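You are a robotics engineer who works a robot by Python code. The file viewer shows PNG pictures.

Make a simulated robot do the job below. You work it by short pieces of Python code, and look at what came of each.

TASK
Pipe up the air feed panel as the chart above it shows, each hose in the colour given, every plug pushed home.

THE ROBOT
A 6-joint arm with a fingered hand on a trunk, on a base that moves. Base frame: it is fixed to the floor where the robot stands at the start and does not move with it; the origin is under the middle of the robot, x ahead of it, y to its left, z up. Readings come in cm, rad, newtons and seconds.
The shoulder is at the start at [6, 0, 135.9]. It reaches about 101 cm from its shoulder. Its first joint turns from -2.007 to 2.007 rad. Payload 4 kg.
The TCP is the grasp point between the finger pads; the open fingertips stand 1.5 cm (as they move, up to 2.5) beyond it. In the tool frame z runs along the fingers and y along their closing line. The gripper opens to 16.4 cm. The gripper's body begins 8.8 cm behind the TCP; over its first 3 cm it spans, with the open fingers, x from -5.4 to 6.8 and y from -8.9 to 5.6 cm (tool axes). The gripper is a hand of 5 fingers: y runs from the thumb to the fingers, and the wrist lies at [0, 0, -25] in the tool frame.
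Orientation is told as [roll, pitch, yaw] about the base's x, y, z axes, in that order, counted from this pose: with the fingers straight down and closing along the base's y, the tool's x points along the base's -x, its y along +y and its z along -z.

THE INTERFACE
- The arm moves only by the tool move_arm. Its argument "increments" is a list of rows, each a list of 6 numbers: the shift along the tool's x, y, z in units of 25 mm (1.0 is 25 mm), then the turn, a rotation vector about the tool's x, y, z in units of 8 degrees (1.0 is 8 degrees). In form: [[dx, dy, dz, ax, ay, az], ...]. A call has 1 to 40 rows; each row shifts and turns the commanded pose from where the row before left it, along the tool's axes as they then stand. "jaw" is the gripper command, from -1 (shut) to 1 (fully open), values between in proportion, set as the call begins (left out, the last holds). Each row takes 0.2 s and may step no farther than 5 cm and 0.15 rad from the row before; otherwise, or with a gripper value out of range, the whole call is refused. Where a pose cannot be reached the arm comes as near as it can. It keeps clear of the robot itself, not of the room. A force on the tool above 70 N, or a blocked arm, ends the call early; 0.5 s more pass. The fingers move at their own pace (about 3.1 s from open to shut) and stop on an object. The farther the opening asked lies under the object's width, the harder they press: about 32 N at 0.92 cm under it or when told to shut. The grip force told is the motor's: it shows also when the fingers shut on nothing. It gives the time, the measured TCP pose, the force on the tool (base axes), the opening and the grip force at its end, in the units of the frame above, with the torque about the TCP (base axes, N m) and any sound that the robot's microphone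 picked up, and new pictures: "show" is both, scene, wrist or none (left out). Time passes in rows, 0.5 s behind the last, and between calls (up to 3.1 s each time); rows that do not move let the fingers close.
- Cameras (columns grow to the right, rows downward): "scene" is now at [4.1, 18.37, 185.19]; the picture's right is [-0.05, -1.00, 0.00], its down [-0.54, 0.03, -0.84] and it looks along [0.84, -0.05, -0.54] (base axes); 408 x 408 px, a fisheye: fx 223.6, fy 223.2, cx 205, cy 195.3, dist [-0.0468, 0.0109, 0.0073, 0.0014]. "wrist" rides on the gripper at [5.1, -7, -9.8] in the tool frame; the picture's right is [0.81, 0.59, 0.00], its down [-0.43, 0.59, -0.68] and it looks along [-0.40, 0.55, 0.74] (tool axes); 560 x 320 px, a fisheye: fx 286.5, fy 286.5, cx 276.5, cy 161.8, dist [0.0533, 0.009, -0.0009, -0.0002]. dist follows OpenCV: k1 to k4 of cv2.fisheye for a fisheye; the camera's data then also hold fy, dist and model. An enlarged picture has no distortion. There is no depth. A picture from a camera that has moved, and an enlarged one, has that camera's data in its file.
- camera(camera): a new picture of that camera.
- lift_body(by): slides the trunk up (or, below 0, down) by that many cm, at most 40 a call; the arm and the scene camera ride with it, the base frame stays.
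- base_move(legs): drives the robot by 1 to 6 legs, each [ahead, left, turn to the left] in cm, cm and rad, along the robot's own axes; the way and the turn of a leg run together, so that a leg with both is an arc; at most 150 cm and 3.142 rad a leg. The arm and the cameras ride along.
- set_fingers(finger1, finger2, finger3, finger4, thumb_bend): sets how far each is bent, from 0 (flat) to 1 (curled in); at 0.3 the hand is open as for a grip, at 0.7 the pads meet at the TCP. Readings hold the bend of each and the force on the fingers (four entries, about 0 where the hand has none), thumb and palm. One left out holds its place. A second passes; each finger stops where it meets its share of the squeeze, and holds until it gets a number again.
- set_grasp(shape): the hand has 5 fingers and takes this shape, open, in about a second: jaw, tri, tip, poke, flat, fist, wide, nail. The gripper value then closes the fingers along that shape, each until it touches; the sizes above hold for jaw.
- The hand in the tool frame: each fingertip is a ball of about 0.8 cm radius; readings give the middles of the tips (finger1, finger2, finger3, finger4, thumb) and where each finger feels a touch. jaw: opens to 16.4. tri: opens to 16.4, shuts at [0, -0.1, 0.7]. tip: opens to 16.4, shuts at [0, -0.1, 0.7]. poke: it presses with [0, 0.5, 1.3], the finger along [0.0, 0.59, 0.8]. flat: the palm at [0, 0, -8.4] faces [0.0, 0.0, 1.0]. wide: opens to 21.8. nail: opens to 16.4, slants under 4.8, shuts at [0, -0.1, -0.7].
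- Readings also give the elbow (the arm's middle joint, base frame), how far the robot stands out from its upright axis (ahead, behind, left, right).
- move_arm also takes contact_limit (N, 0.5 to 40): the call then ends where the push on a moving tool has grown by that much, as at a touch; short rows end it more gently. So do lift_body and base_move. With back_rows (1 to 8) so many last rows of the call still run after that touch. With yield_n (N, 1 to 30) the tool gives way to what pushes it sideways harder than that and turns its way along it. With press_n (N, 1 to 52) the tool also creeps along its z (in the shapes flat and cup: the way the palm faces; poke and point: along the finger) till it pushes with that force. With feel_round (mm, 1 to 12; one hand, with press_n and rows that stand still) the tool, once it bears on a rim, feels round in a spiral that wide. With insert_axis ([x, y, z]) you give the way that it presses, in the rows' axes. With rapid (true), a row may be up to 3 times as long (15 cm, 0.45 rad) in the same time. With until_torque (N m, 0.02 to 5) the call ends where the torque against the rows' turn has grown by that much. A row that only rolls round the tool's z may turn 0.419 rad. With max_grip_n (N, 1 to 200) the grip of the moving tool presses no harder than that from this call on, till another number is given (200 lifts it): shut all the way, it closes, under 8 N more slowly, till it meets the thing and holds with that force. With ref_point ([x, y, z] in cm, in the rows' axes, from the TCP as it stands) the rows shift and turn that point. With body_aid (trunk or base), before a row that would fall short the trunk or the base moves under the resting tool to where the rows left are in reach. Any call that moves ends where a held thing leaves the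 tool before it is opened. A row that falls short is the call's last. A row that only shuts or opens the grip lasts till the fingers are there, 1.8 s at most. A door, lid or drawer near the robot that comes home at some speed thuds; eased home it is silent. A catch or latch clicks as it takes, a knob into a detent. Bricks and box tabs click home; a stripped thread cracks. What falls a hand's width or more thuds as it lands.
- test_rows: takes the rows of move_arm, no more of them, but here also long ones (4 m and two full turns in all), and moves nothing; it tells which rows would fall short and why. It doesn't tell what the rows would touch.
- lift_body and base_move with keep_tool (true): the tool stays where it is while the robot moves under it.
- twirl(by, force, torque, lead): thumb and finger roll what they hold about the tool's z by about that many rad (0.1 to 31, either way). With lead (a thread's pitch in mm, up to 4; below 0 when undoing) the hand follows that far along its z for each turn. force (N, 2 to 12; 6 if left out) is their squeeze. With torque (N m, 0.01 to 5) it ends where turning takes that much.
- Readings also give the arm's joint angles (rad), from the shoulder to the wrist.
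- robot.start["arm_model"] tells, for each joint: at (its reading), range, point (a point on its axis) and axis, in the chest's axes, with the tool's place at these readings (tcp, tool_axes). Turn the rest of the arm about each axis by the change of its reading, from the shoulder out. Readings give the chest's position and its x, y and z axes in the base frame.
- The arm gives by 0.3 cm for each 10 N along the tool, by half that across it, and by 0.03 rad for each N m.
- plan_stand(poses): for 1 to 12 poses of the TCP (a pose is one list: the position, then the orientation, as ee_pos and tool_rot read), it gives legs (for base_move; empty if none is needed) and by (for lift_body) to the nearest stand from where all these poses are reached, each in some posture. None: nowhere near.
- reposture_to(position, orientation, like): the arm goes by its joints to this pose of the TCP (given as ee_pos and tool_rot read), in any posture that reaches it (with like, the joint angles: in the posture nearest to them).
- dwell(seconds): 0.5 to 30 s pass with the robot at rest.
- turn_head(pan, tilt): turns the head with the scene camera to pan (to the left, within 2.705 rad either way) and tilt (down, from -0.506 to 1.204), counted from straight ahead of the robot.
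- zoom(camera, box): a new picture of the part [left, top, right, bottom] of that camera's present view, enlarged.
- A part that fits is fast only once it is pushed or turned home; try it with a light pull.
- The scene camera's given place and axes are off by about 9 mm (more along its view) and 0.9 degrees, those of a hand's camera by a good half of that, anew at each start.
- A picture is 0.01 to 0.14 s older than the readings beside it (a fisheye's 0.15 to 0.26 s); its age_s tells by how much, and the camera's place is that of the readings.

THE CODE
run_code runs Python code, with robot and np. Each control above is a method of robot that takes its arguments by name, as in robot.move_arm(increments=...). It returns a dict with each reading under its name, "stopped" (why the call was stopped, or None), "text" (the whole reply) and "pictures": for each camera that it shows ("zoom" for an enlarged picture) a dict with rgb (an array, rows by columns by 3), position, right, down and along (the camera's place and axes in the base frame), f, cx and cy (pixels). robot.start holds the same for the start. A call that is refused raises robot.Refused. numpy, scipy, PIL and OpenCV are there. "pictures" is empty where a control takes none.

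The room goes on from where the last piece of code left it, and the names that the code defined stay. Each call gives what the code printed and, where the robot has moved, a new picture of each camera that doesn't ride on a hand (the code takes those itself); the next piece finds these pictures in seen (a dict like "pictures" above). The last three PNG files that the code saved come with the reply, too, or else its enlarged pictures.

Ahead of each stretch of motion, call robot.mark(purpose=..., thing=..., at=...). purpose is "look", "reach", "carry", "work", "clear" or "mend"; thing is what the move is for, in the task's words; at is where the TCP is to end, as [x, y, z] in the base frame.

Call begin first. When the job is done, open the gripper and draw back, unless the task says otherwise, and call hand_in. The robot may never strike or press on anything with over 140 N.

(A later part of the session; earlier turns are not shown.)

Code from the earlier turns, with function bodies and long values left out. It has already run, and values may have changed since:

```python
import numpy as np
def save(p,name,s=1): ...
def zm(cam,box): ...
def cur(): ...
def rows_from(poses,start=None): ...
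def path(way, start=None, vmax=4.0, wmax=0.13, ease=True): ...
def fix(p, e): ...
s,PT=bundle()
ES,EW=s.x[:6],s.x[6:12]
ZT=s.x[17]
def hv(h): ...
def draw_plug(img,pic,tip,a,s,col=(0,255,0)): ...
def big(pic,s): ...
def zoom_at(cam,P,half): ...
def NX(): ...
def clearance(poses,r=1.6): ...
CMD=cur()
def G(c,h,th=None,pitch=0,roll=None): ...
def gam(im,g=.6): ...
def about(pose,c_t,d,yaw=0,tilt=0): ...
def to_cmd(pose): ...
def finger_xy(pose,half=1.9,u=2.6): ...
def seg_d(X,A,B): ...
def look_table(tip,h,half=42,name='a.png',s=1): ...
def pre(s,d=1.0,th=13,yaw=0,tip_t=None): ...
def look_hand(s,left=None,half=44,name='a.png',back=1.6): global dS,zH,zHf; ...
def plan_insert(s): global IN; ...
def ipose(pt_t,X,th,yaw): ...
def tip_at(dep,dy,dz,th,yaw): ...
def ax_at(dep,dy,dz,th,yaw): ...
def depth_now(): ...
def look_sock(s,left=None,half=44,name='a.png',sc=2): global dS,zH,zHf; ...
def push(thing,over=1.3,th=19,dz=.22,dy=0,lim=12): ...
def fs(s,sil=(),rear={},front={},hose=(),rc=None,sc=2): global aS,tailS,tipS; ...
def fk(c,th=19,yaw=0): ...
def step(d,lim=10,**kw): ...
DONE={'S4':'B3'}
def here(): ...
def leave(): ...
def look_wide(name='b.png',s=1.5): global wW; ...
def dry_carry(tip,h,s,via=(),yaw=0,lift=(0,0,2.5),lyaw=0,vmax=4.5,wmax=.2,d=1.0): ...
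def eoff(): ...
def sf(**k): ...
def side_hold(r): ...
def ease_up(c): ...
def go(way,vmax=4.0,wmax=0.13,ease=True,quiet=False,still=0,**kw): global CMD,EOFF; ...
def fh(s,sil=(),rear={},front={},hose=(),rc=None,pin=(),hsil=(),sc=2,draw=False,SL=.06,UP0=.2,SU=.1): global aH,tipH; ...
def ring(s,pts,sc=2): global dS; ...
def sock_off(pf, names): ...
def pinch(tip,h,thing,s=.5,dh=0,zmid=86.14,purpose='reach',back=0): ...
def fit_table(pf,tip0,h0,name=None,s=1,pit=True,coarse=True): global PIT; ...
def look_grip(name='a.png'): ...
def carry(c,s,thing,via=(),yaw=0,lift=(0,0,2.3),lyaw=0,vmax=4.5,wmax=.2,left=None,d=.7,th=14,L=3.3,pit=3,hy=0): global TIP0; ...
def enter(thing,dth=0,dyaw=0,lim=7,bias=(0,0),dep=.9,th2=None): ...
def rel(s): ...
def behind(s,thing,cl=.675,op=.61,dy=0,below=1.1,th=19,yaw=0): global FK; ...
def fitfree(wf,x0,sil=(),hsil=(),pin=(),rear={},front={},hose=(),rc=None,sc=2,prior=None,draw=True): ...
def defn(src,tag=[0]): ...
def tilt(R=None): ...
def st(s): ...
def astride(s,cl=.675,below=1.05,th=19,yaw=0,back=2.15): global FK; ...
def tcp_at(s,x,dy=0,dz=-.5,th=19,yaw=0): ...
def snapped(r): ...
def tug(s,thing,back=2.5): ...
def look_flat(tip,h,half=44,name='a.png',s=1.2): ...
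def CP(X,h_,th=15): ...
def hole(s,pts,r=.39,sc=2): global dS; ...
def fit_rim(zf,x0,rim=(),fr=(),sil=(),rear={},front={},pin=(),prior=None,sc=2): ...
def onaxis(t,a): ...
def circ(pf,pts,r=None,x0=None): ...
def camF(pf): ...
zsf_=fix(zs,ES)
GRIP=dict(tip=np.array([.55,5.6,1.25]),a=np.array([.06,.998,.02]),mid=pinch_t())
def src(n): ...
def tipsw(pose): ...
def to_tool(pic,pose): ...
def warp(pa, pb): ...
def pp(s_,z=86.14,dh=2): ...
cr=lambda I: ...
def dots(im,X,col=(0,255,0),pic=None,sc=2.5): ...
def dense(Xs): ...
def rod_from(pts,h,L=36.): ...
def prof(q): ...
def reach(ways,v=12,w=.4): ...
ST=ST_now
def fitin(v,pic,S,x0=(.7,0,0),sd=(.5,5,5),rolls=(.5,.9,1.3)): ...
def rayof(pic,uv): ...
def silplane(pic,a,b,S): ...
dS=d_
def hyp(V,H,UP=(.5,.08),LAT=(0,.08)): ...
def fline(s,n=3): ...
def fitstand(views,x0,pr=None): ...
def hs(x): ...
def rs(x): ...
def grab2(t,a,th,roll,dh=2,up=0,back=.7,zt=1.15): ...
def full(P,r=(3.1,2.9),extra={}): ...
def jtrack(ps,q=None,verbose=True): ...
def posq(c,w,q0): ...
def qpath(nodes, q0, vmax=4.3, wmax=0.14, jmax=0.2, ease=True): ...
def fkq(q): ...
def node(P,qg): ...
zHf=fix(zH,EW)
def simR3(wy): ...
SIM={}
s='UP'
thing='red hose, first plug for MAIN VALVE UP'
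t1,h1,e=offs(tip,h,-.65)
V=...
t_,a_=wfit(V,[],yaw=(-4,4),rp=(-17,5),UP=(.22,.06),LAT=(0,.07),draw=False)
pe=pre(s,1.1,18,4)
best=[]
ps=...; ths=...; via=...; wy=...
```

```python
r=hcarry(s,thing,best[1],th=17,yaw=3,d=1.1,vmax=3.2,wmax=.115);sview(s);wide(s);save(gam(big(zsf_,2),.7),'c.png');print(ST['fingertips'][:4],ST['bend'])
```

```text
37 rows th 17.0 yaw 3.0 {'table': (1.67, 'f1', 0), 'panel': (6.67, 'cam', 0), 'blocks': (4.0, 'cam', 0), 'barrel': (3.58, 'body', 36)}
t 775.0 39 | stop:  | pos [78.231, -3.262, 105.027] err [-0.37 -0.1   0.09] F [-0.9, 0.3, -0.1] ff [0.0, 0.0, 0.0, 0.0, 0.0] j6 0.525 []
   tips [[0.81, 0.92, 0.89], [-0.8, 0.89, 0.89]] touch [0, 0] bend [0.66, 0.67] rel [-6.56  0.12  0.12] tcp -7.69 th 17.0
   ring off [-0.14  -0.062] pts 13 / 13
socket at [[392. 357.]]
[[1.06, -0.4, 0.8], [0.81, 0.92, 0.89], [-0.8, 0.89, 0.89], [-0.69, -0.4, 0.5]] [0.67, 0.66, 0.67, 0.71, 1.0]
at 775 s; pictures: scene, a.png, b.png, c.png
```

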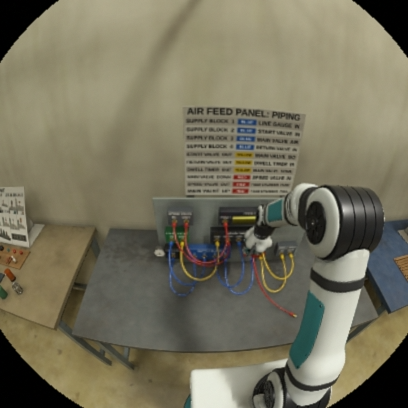

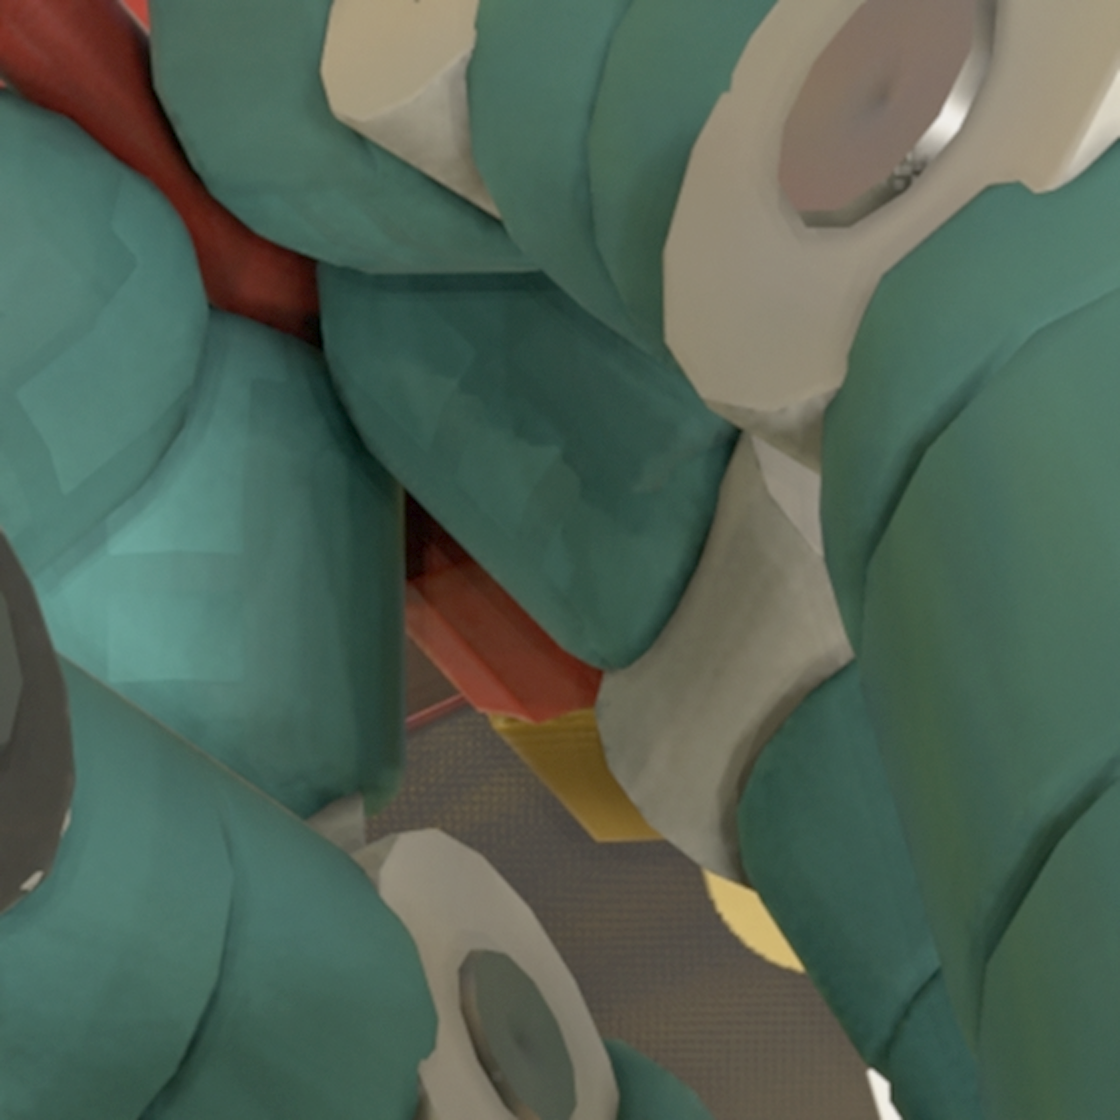

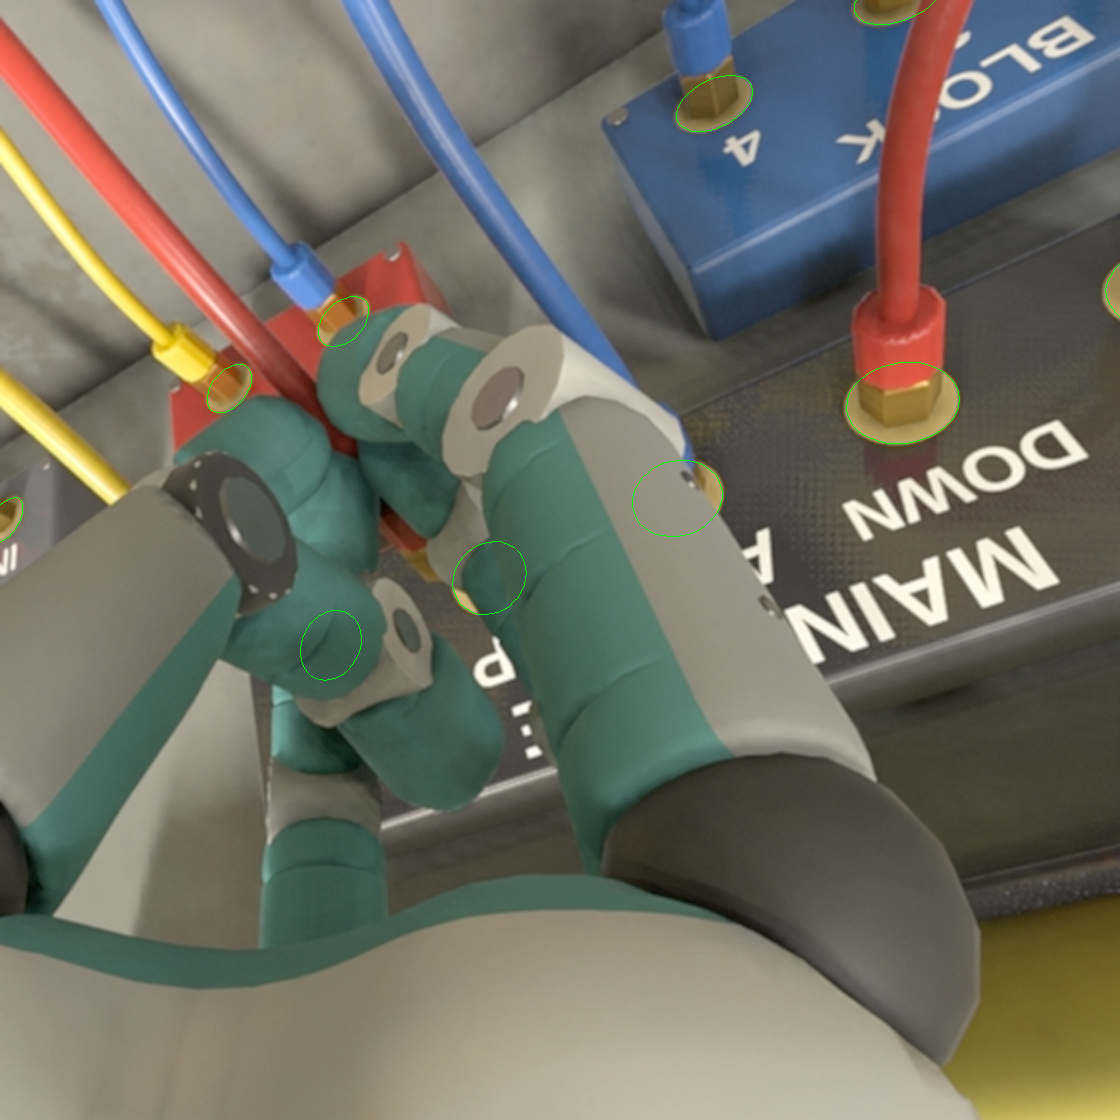

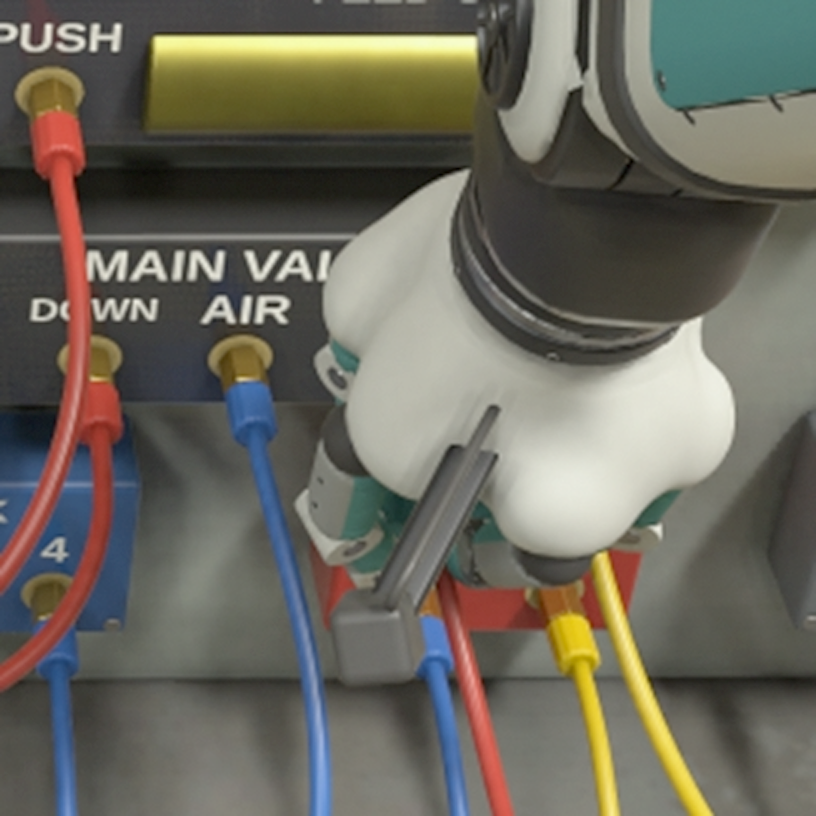

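```python
crop(zHf,(380,520,720,880),6,.55,'a.png');socks(s,['UP','DOWN','S4','AIR'])
```

```text
ring off [-0.137 -0.056] pts 13 / 13
   ring off [-0.147 -0.042] pts 32 / 37
   ring off [-0.156 -0.026] pts 68 / 76
   ring off [-0.111 -0.044] pts 26 / 27
   dS [ 0.02 -0.14 -0.05]
at 775 s; pictures: a.png
```

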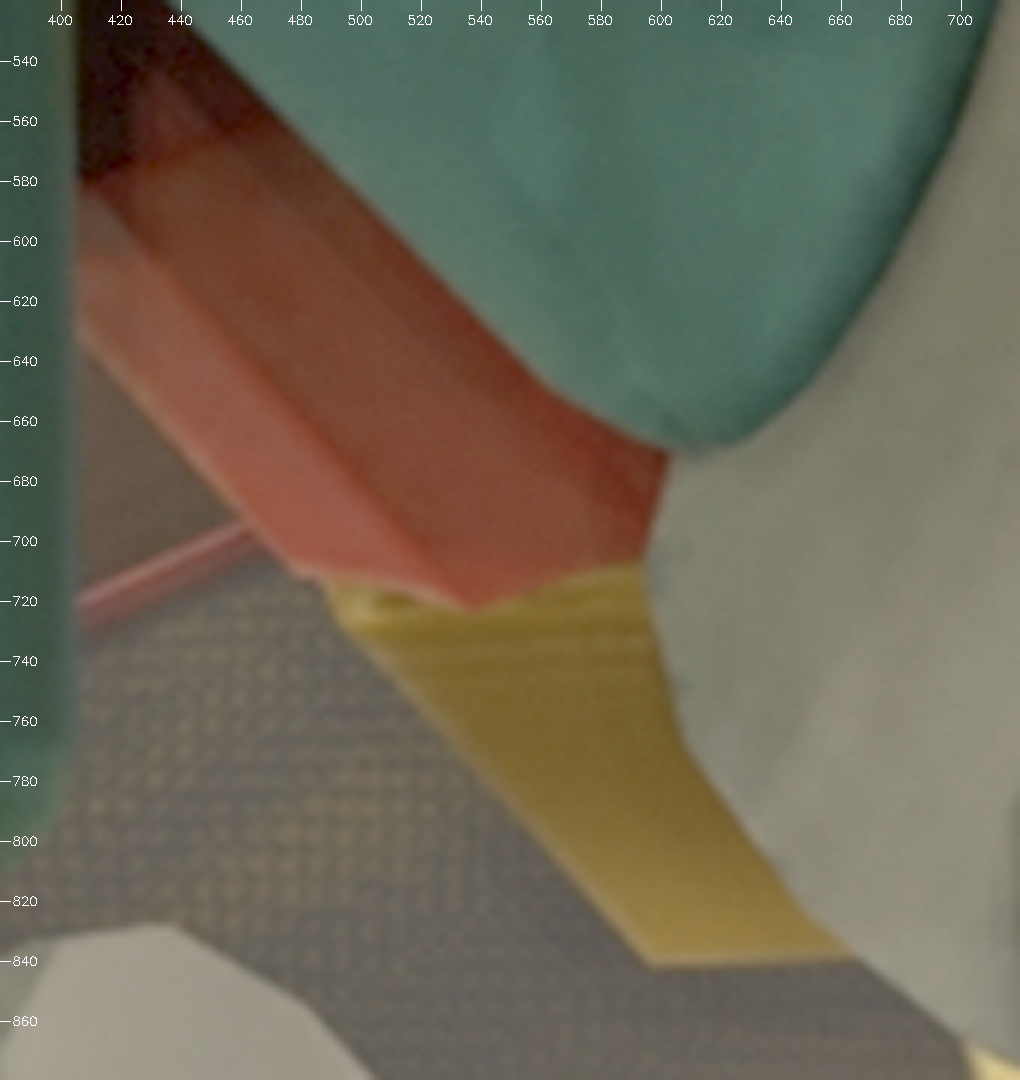

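```python
V=dict(sil=[(408,634),(440,669),(474,707)],rim=[(410,582),(435,571),(465,563)],fr=[(480,711),(510,714),(537,723),(565,713),(590,708)],hsil=[(505,739),(545,784),(585,829),(620,841),(655,839)],front={1:(597,842)},rear={1:(492,724)},hose=[(50,25),(120,110),(200,215),(270,285)])
t_,a_=wfit(V,[],yaw=(-5,4),rp=(-15,4),UP=(.24,.06),LAT=(0,.07),s=s,draw=True);setgrip(t_,a_)
t2,a2=wfit(V,[],yaw=(-5,4),rp=(-15,4),UP=(.24,.2),LAT=(0,.15),s=s)
e=tipnow(s)
for dt in(0,2,4):
    P=about(CMD,GRIP['tip'],-e+.5*NX(),3,dt);P2_=about(CMD,GRIP['tip'],-e+2.0*NX(),3,dt);print(dt,clearance([P],(1.,1.)),clearance([P2_],(1.,1.))['barrel'])
```

```text
tip [ 84.43  -3.62 104.65] head -3.0 (in hand -6.1) pitch 4.9 L 5.09 lat -0.00 up 0.24 rms 0.74 sd [0.08 0.07 0.08 0.81 0.84] k [ 0.024  0.039  0.001 -0.    -0.014 -0.     0.   ] shift [0. 0. 0. 0.]
   tip in tool [-0.53  5.81  2.17] rel pitch -12.1 [-1.51 -0.13  0.5 ]
tip [ 84.52  -3.65 104.62] head -2.9 (in hand -6.0) pitch 5.4 L 5.18 lat 0.03 up 0.33 rms 0.74 sd [0.22 0.1  0.13 0.84 1.  ] k [ 0.019  0.041 -0.001 -0.    -0.016  0.001  0.   ] shift [0. 0. 0. 0.]
   tip in tool [-0.57  5.88  2.23] rel pitch -11.6 [-1.42 -0.16  0.47]
0 {'table': (17.68, 'f1', 0), 'panel': (5.41, 'f3', 0), 'blocks': (2.01, 'f3', 0), 'barrel': (1.61, 'body', 0)} (0.13, 'body', 0)
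2 {'table': (17.9, 'f1', 0), 'panel': (5.25, 'f3', 0), 'blocks': (1.85, 'f3', 0), 'barrel': (1.23, 'body', 0)} (-0.26, 'body', 0)
4 {'table': (18.12, 'f1', 0), 'panel': (5.08, 'f3', 0), 'blocks': (1.68, 'f3', 0), 'barrel': (0.86, 'body', 0)} (-0.64, 'body', 0)
at 775 s; pictures: b.png
```

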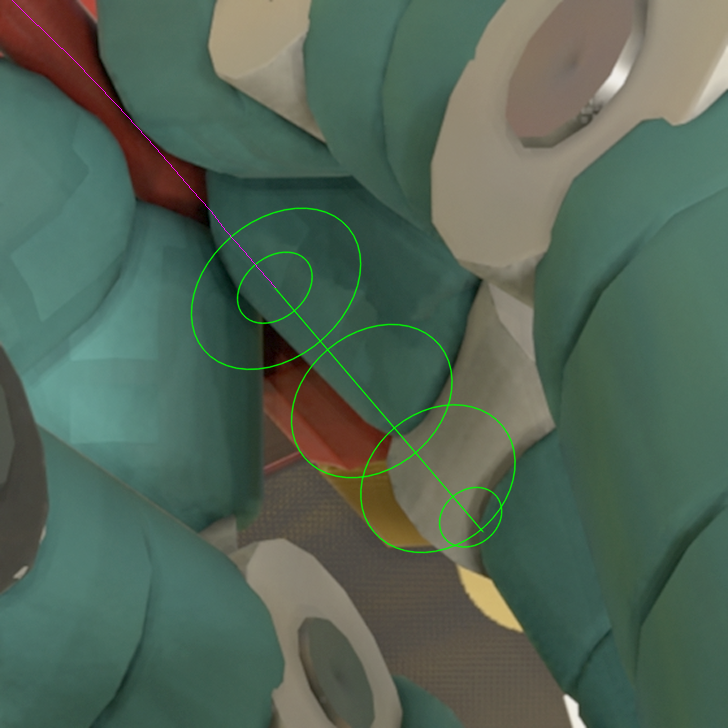

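```python
OLD=(zHf,zsf_,cur());aim2(s,thing,['UP','DOWN','S4','AIR'],d=.45,yaw=1.5,dt=2);print(tilt())
crop(zHf,(380,520,720,880),6,.55,'b.png')
```

```text
t 776.2 5 | stop:  | pos [79.387, -3.197, 104.634] err [-0.29 -0.01 -0.02] F [0.4, 0.3, -0.2] ff [0.0, 0.0, 0.0, 0.0, 0.1] j6 0.585 []
   ring off [-0.02   0.053] pts 27 / 28
   ring off [-0.04   0.057] pts 25 / 30
   ring off [-0.067  0.113] pts 66 / 75
   ring off [-0.002  0.058] pts 16 / 16
   dS [ 0.07 -0.03  0.02]
   tip [-0.42 -0.02 -0.18]
   ring off [-0.022  0.048] pts 29 / 30
15.011371315202863
at 776 s; pictures: scene, a.png, b.png
```

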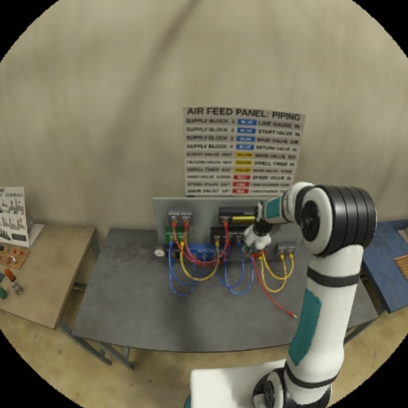

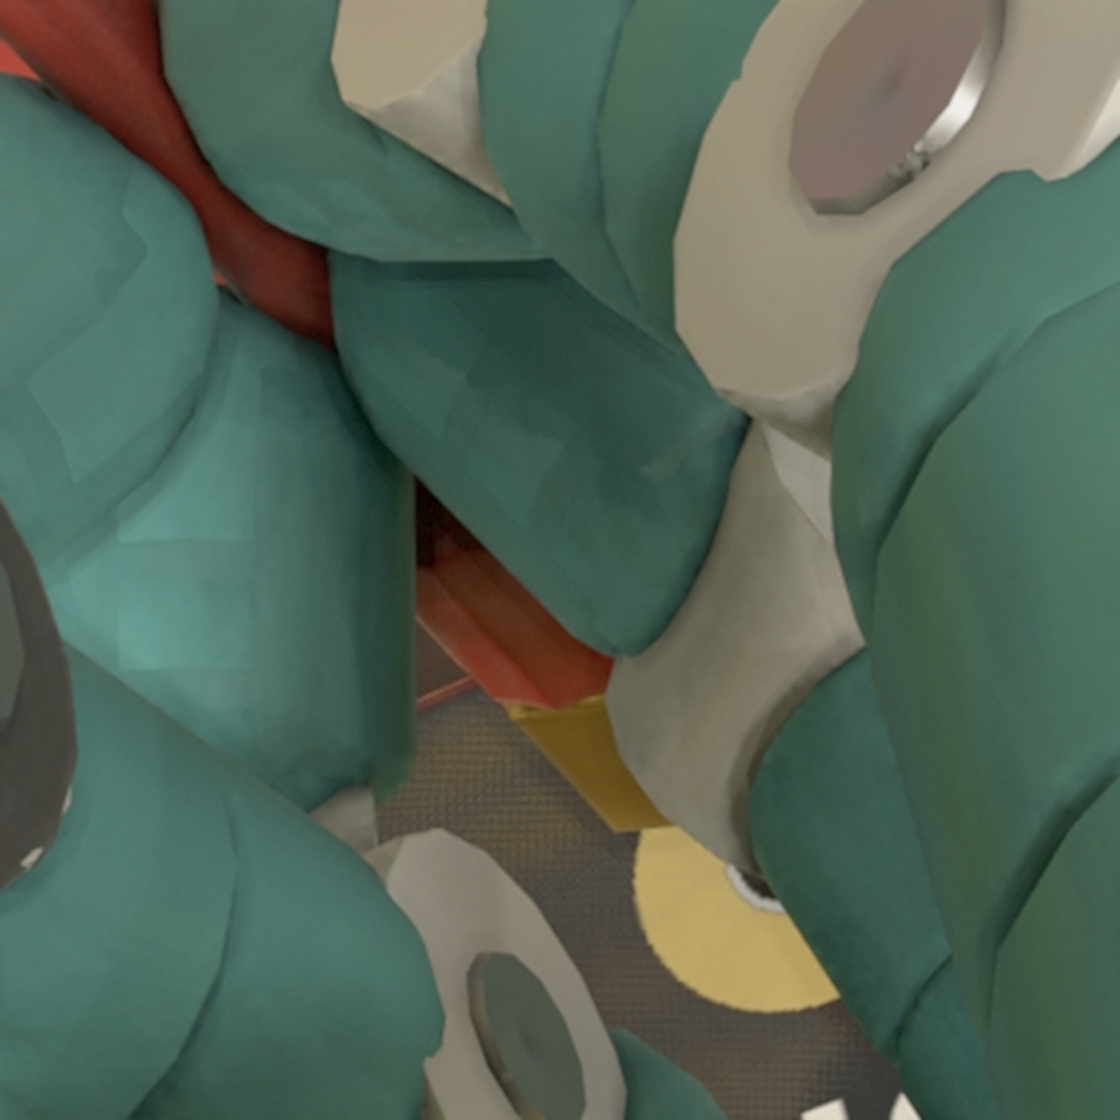

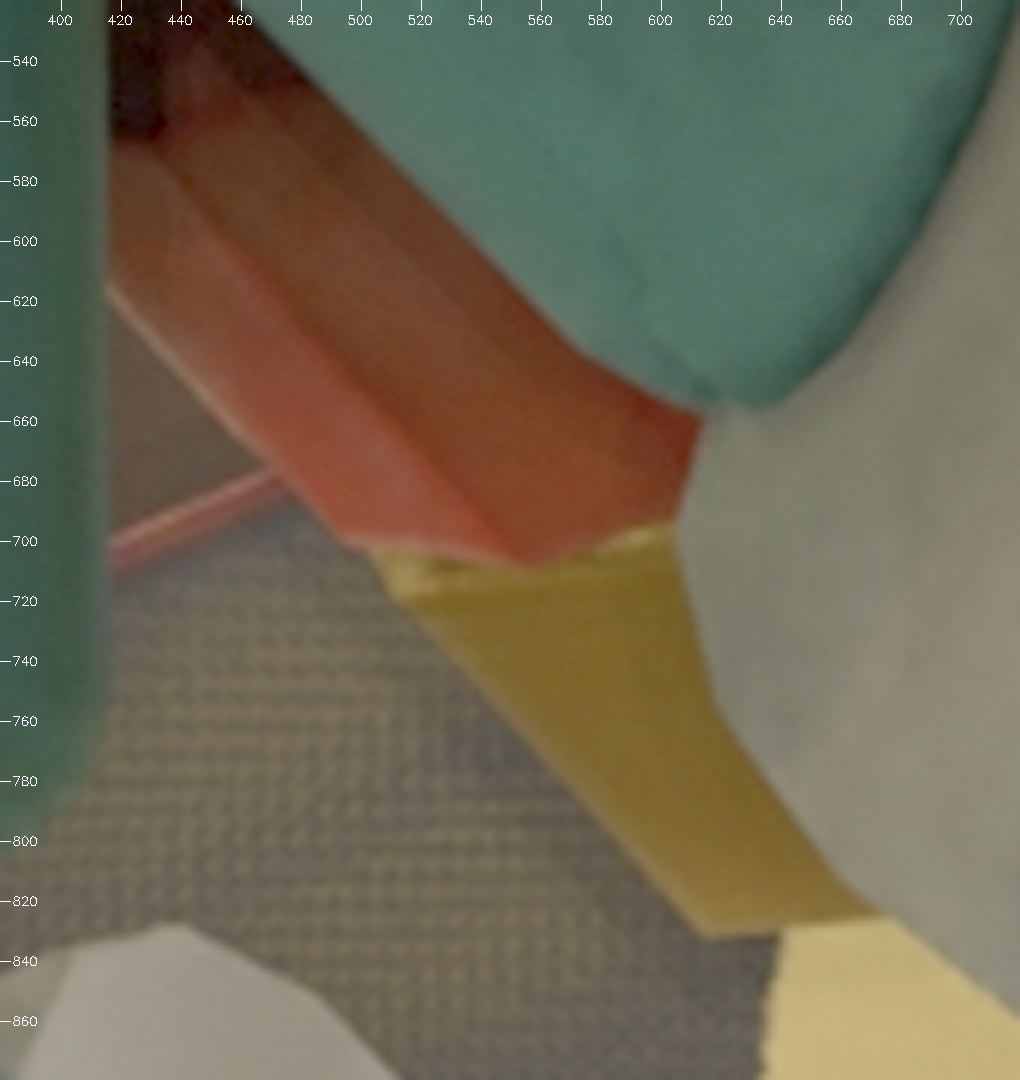

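```python
V=dict(sil=[(418,620),(455,659),(491,697)],rim=[(420,567),(435,567),(455,557),(480,549)],fr=[(496,701),(526,701),(555,710),(580,700),(602,694)],hsil=[(522,727),(562,773),(602,818),(635,830),(670,827)],front={1:(615,833)},rear={1:(509,715)},hose=[(60,15),(130,100),(210,205),(280,280)])
t_,a_=wfit(V,[],yaw=(-6,3),rp=(-12,2),UP=(.24,.06),LAT=(0,.07),s=s);setgrip(t_,a_)
e=tipnow(s)
if np.abs(e[1:]).max()<.3: q=feed(s,thing,gain=.55,dep=.72);socks(s,['UP','DOWN','S4','AIR']);print(rel(s))
```

```text
tip [ 85.62  -3.36 104.1 ] head -1.0 (in hand -5.4) pitch 3.5 L 5.13 lat 0.01 up 0.24 rms 0.78 sd [0.07 0.06 0.07 0.85 0.62] k [ 0.028  0.037 -0.002 -0.    -0.008  0.001  0.   ] shift [0. 0. 0. 0.]
   tip in tool [-0.49  5.87  2.13] rel pitch -11.5 [-0.37  0.03 -0.12]
t 778.1 5 | stop: stopped in row 5: the force on the tool changed by as much as was aske | pos [80.17, -3.139, 104.649] err [0. 0. 0.] F [-2.2, -0.3, -0.9] ff [0.0, 0.2, 0.0, 0.0, 0.0] j6 0.607 []
   tips [[0.93, 0.79, 0.96], [-0.71, 0.78, 0.75]] touch [0, 0] bend [0.67, 0.68] rel [-4.86  0.41 -0.2 ] tcp -5.75 th 14.7
   ring off [-0.011  0.041] pts 19 / 21
   tip by fingers [ 0.28  0.18 -0.14]
   ring off [-0.011  0.039] pts 19 / 20
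   ring off [0.003 0.053] pts 25 / 27
   ring off [-0.013  0.068] pts 68 / 74
   ring off [0.026 0.04 ] pts 10 / 10
   dS [ 0.02 -0.01  0.03]
[-4.8   0.38 -0.21]
at 778 s; pictures: scene, a.png
```

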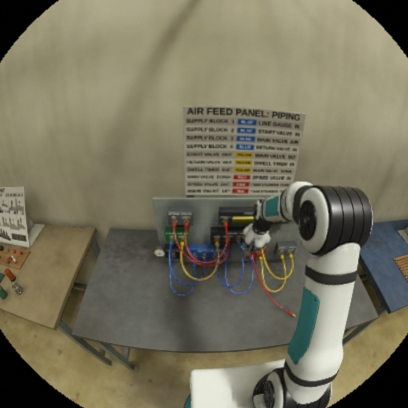

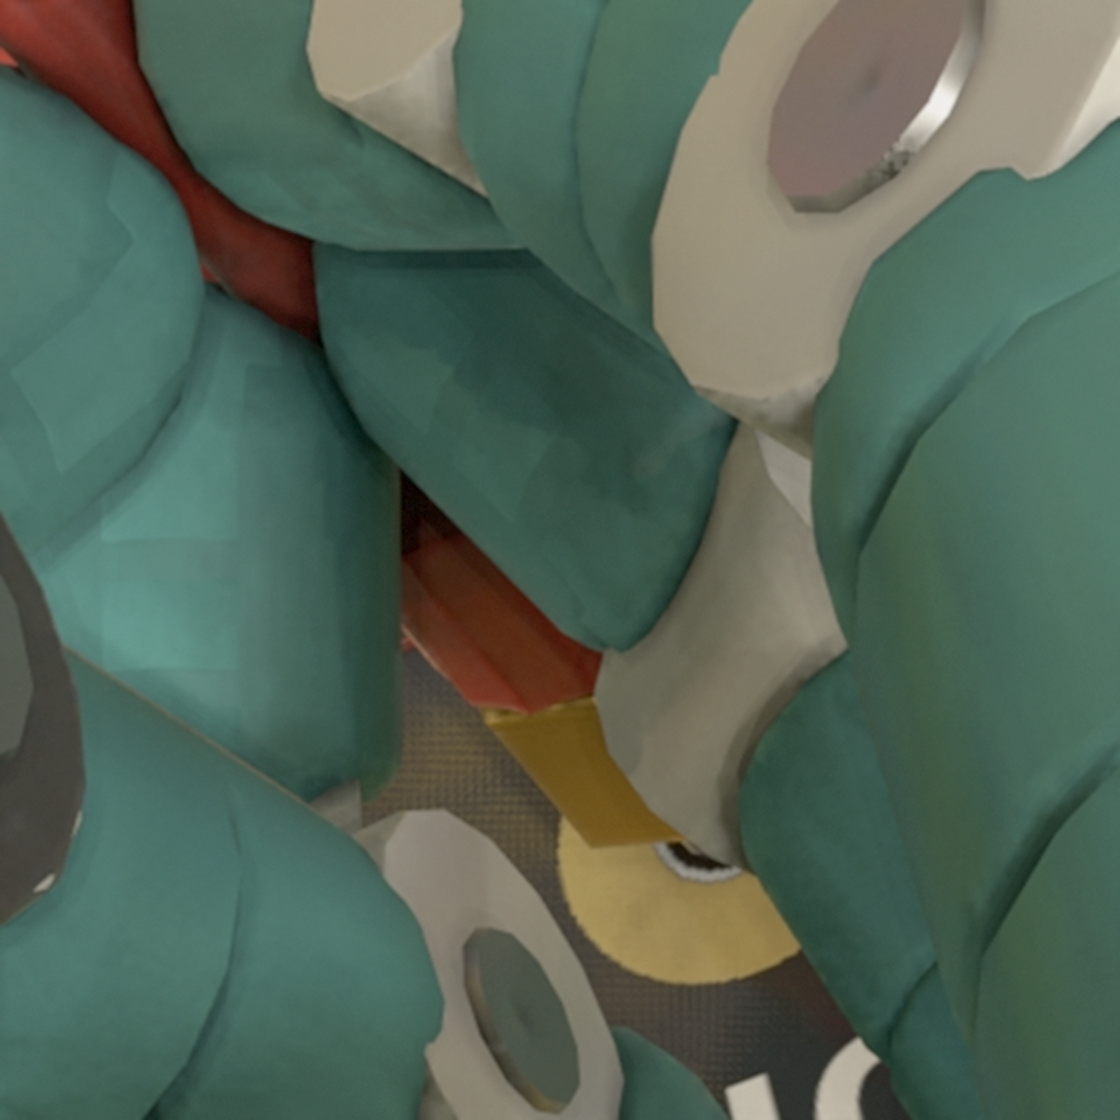

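```python
V=dict(sil=[(403,627),(435,665),(468,704)],rim=[(404,556),(430,543),(458,533)],fr=[(472,707),(503,707),(530,714),(560,702),(590,697)],hsil=[(500,739),(540,788),(578,833),(615,846),(665,841)],front={1:(591,849)},rear={1:(486,722)},hose=[(45,15),(115,100),(195,200),(265,275)])
t_,a_=wfit(V,[],yaw=(-7,3),rp=(-9,3),UP=(.24,.06),LAT=(0,.07),s=s)
z=zoom_at('wrist',PT[s]+dS-.3*NX(),20);zf=fix(z,EW);im=gam(big(z,1.8),.55);im2=im.copy();draw_plug(im2,zf,t_,a_,1.8);save(im,'b.png');save(im2,'a.png')
```

```text
tip [ 86.09  -3.28 104.3 ] head -1.6 (in hand -6.0) pitch 5.8 L 4.97 lat 0.03 up 0.24 rms 0.88 sd [0.07 0.06 0.06 0.94 0.59] k [ 0.027  0.088  0.001 -0.    -0.032 -0.     0.   ] shift [0. 0. 0. 0.]
   tip in tool [-0.44  5.63  1.83] rel pitch -8.8 [0.15 0.09 0.07]
at 778 s; pictures: b.png, a.png
```

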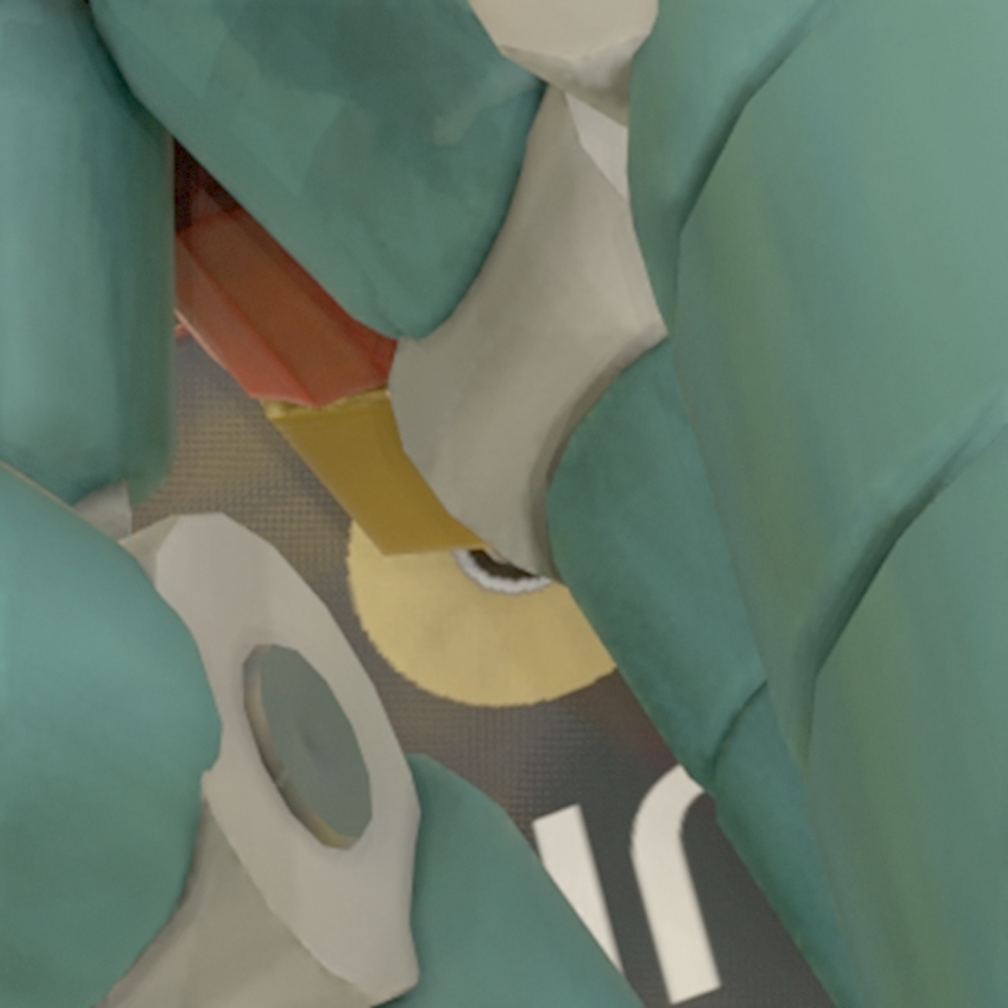

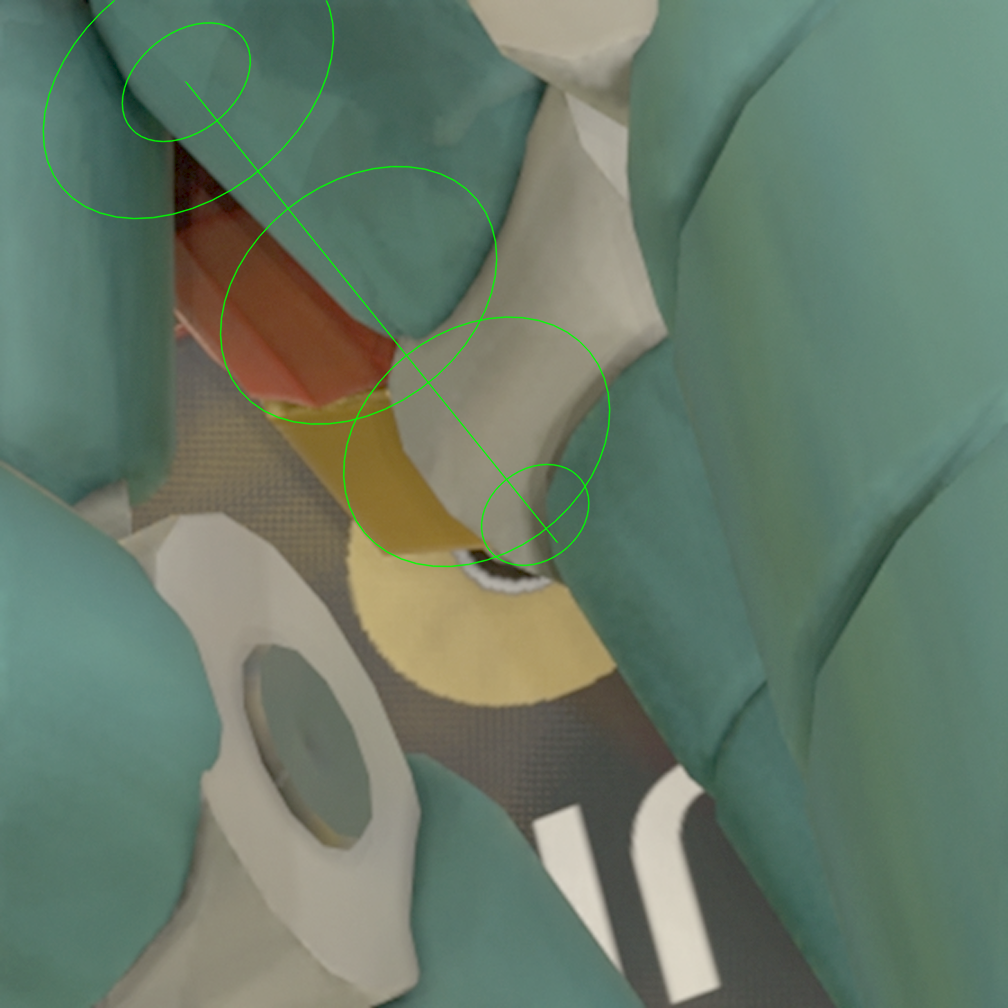

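```python
ok=hhome(s,thing,y=.1,z=.2,fw=1.95,lim=17,th=21,yaw=-2.5)
```

```text
{'table': (18.18, 'f1', 0), 'panel': (5.02, 'f3', 0), 'blocks': (1.62, 'f3', 0), 'barrel': (1.45, 'body', 0)}
t 780.0 7 | stop:  | pos [81.415, -3.387, 104.777] err [-0.64  0.04 -0.17] F [-16.6, 0.7, 0.7] ff [0.0, 5.4, 5.8, 0.0, 0.0] j6 0.473 ['heard: snap']
   tips [[0.89, 0.48, 0.69], [-0.64, 0.38, 0.7]] touch [[0.76, 0.79, 0.88], [-0.65, 0.65, 0.82]] bend [0.7, 0.7] rel [-3.88  0.11  0.04] tcp -4.50 th 20.6
   snapped True
at 780 s; pictures: scene
```

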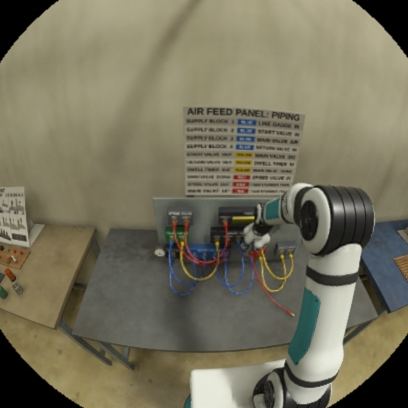

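```python
Fx=hout(s,thing,to=-5.8,side=.6);DONE[s]=dict(snap=True,pull=Fx);print(Fx)
zs=zm('scene',(245,270,305,330));zsf=fix(zs,ES);save(gam(big(zs,2.5),.8),'b.png')
```

```text
t 781.0 3 | stop: stopped in row 3: the held thing left the tool; the commanded pose is  | pos [81.0, -3.381, 104.852] err [0. 0. 0.] F [-4.7, 0.8, 0.2] ff [0.0, 0.0, 0.0, 0.0, 0.0] j6 0.463 []
t 781.8 2 | stop:  | pos [80.509, -3.343, 104.948] err [0.39 0.03 0.  ] F [1.9, -0.6, 0.1] ff [0.1, 0.1, 0.1, 0.0, 0.0] j6 0.449 []
   tips [[0.87, 1.02, 0.85], [-0.65, 0.9, 0.9]] touch [0, 0] bend [0.66, 0.67] rel [-4.22  0.14  0.24] tcp -5.41 th 21.2
t 782.9 fingers | stop:  | pos [80.413, -3.336, 104.92] err [ 0.3   0.04 -0.03] F [0.5, -0.9, 0.3] ff [0.1, 0.0, 0.0, 0.0, 0.1] j6 0.45 []
   ring off [-0.011 -0.094] pts 5 / 8
1.9
at 783 s; pictures: scene, a.png, b.png
```

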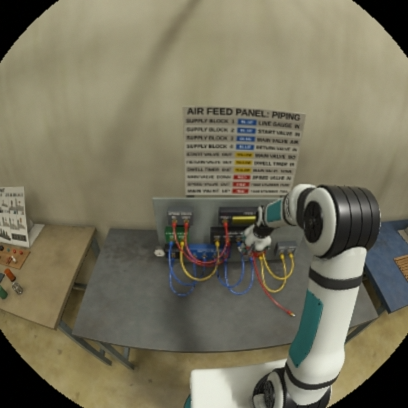

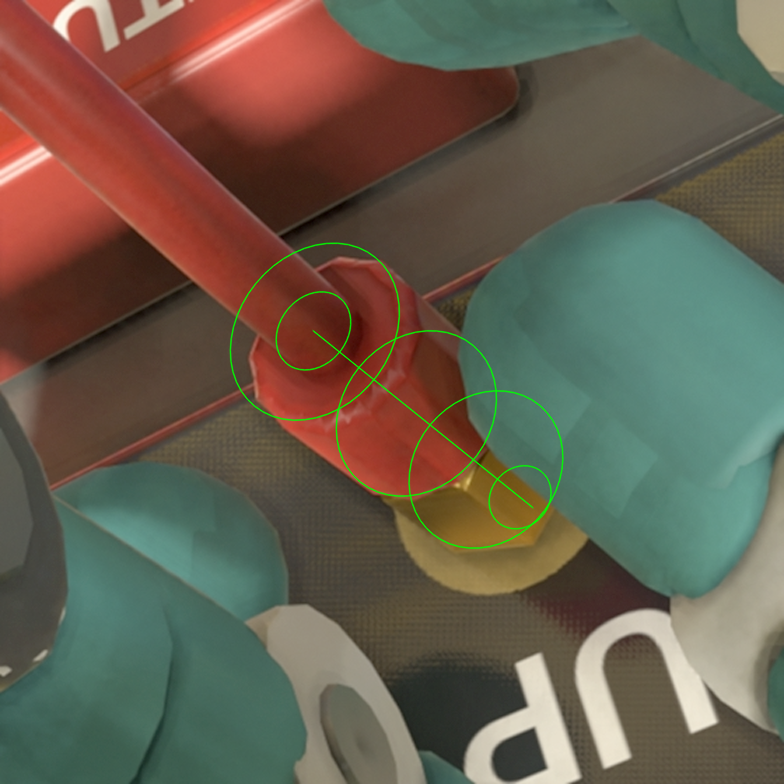

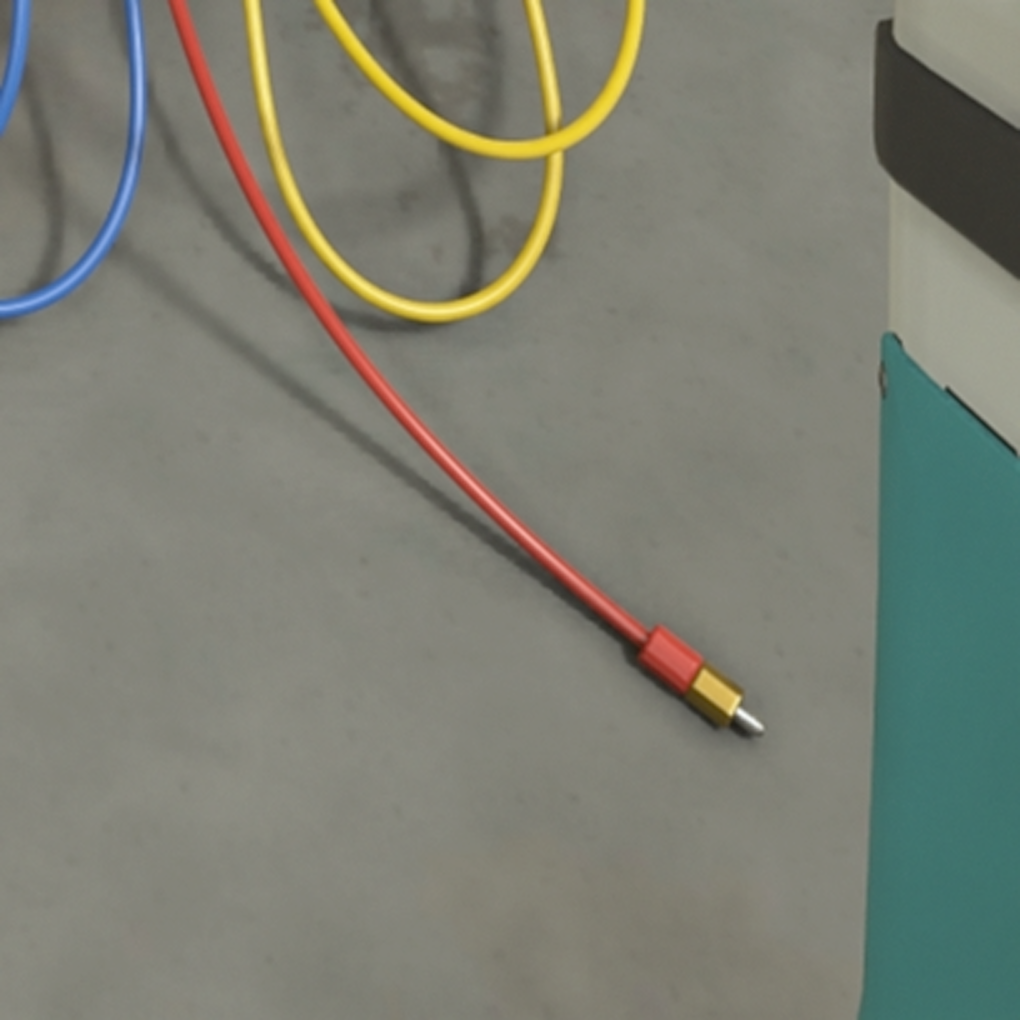

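```python
tip,h=loc((765,733),(648,640))
s='PULL';thing='red hose, second plug for FEED CYLINDER PULL';TH,SIDE=1.5,2.9
t0,a0=tip.copy(),hv(h);p,R=here()
X=SIM['G'][0][1];XR=X+np.linspace(0,1,len(X))[:,None]**2*(np.r_[tip[:2],85.6]-X[-1])
for roll in(0,6): print(roll,hclear([grab2(t0,a0,1.5,roll)],(3.1,2.9)))
way=[(p+[-1.5,0,3.6],R),G([69,-8,109],-32,16),G([58.5,-17,100],-102,8),grab(t0,a0,4,2.4)]
ps=path([to_cmd(w) for w in way],CMD,4.5,.148);print(len(ps),hclear(ps[1:],(3.1,2.9),{'R3':XR[:-5]}),clearance(ps,(3.1,2.9)));Q=jtrack(ps)
print(robot.test_rows(increments=rows_from(ps+[to_cmd(pp(-.65))],CMD))['text'][:60])
```

```text
table plug [ 54.9  -21.41  85.75] h -137.4 pitch 0.0 fill 0.99
0 {('DTin', 'RVout'): (3.8, 'f1', 0), ('HOME', 'DTout'): (0.9, 'cam', 0)}
6 {('HOME', 'DTout'): (1.4, 'cam', 0)}
19 {('HOME', 'DTout'): (2.2, 'cam', 17), ('S3', 'AIR'): (3.7, 'f1', 0), 'R3': (3.9, 'f2', 0)} {'table': (2.42, 'f1', 18), 'panel': (5.53, 'f3', 0), 'blocks': (2.13, 'f3', 0), 'barrel': (2.31, 'f3', 0)}
  end [ 0.37  0.6   2.13 -0.16  0.44  2.13] min|j5| 0.44 max step [0.03 0.09 0.08 0.08 0.05 0.21] margin 0.28
every row is in reach
fingertips at the last pose, as now be
at 783 s; pictures: scene, b.png
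```

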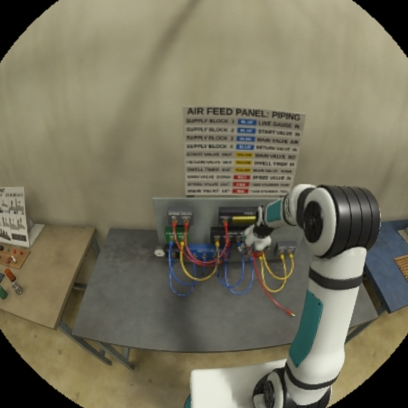

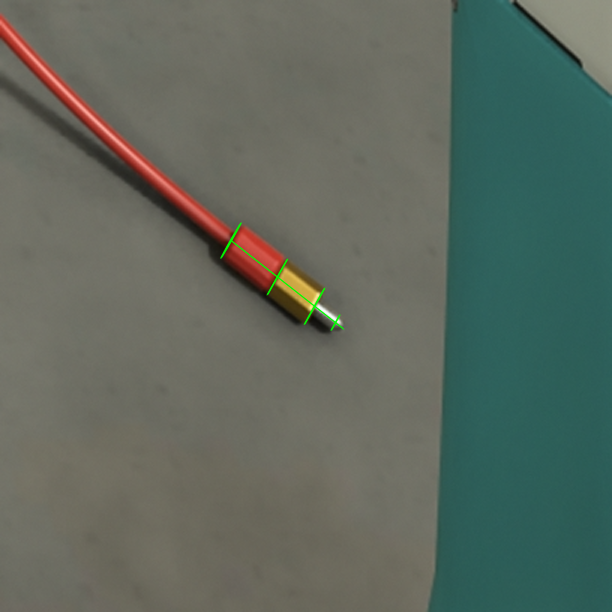

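```python
robot.mark(purpose='reach',thing=thing,at=[float(x) for x in pp(-.65,86.15)[0]])
r=go([to_cmd(w) for w in way],4.5,.148,still=2)
t1,h1=look_table(tip,h);t1,h1=look_flat(np.r_[t1[:2],ZT],h1,name='b.png');print(tip,h,t1,h1,eoff(),cur()[0]-CMD[0])
```

```text
t 787.5 21 | stop:  | pos [59.753, -16.676, 89.014] err [ 0.26  0.12 -0.17] F [-0.1, -0.6, 0.6] ff [0.0, 0.0, 0.0, 0.0, 0.1] j6 0.44 []
Traceback (most recent call last):
  File "code577", line 3, in <module>
    t1,h1=look_table(tip,h);t1,h1=look_flat(np.r_[t1[:2],ZT],h1,name='b.png');print(tip,h,t1,h1,eoff(),cur()[0]-CMD[0])
          ~~~~~~~~~~^^^^^^^
  File "code102", line 8, in look_table
    z=zoom_at('wrist',tip-2.3*hv(h),half);return fit_table(wfix(z),tip,h,name,s)
                                                           ~~~~^^^
  File "code100", line 24, in wfix
    q=fix(pic,EW);q['position']=q['position']+best()[0]-cur()[0];return q
                                              ~~~~^^
TypeError: 'list' object is not callable
at 787 s; pictures: scene, 2727_zoom.png
```

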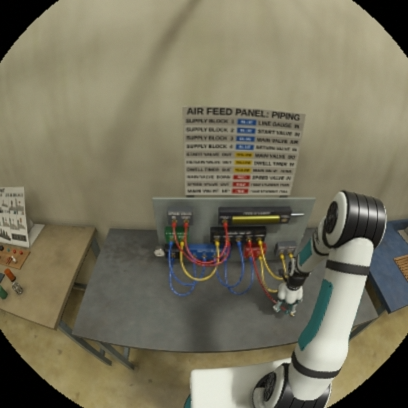

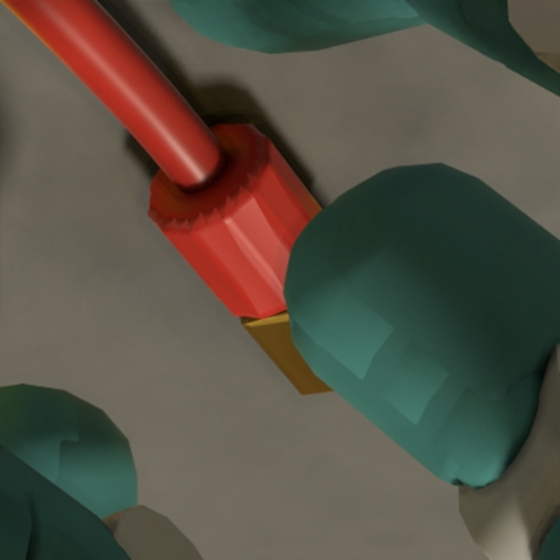

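```python
def best(): return cur()
t1,h1=look_table(tip,h); t1,h1=look_flat(np.r_[t1[:2],ZT],h1,name='b.png'); print(tip,h,t1,h1,eoff(),cur()[0]-CMD[0])
```

```text
table plug [ 55.08 -21.55  85.74] h -136.2 pitch -0.8 fill 0.98
   table plug [ 55.05 -21.54  85.75] h -136.3 pitch 0.0 fill 0.98
[ 54.898 -21.406  85.754] -137.35855428539455 [ 55.051 -21.544  85.754] -136.33398783489656 [ 0.316  0.067 -0.064] [ 0.263  0.124 -0.166]
at 787 s; pictures: a.png, b.png
```

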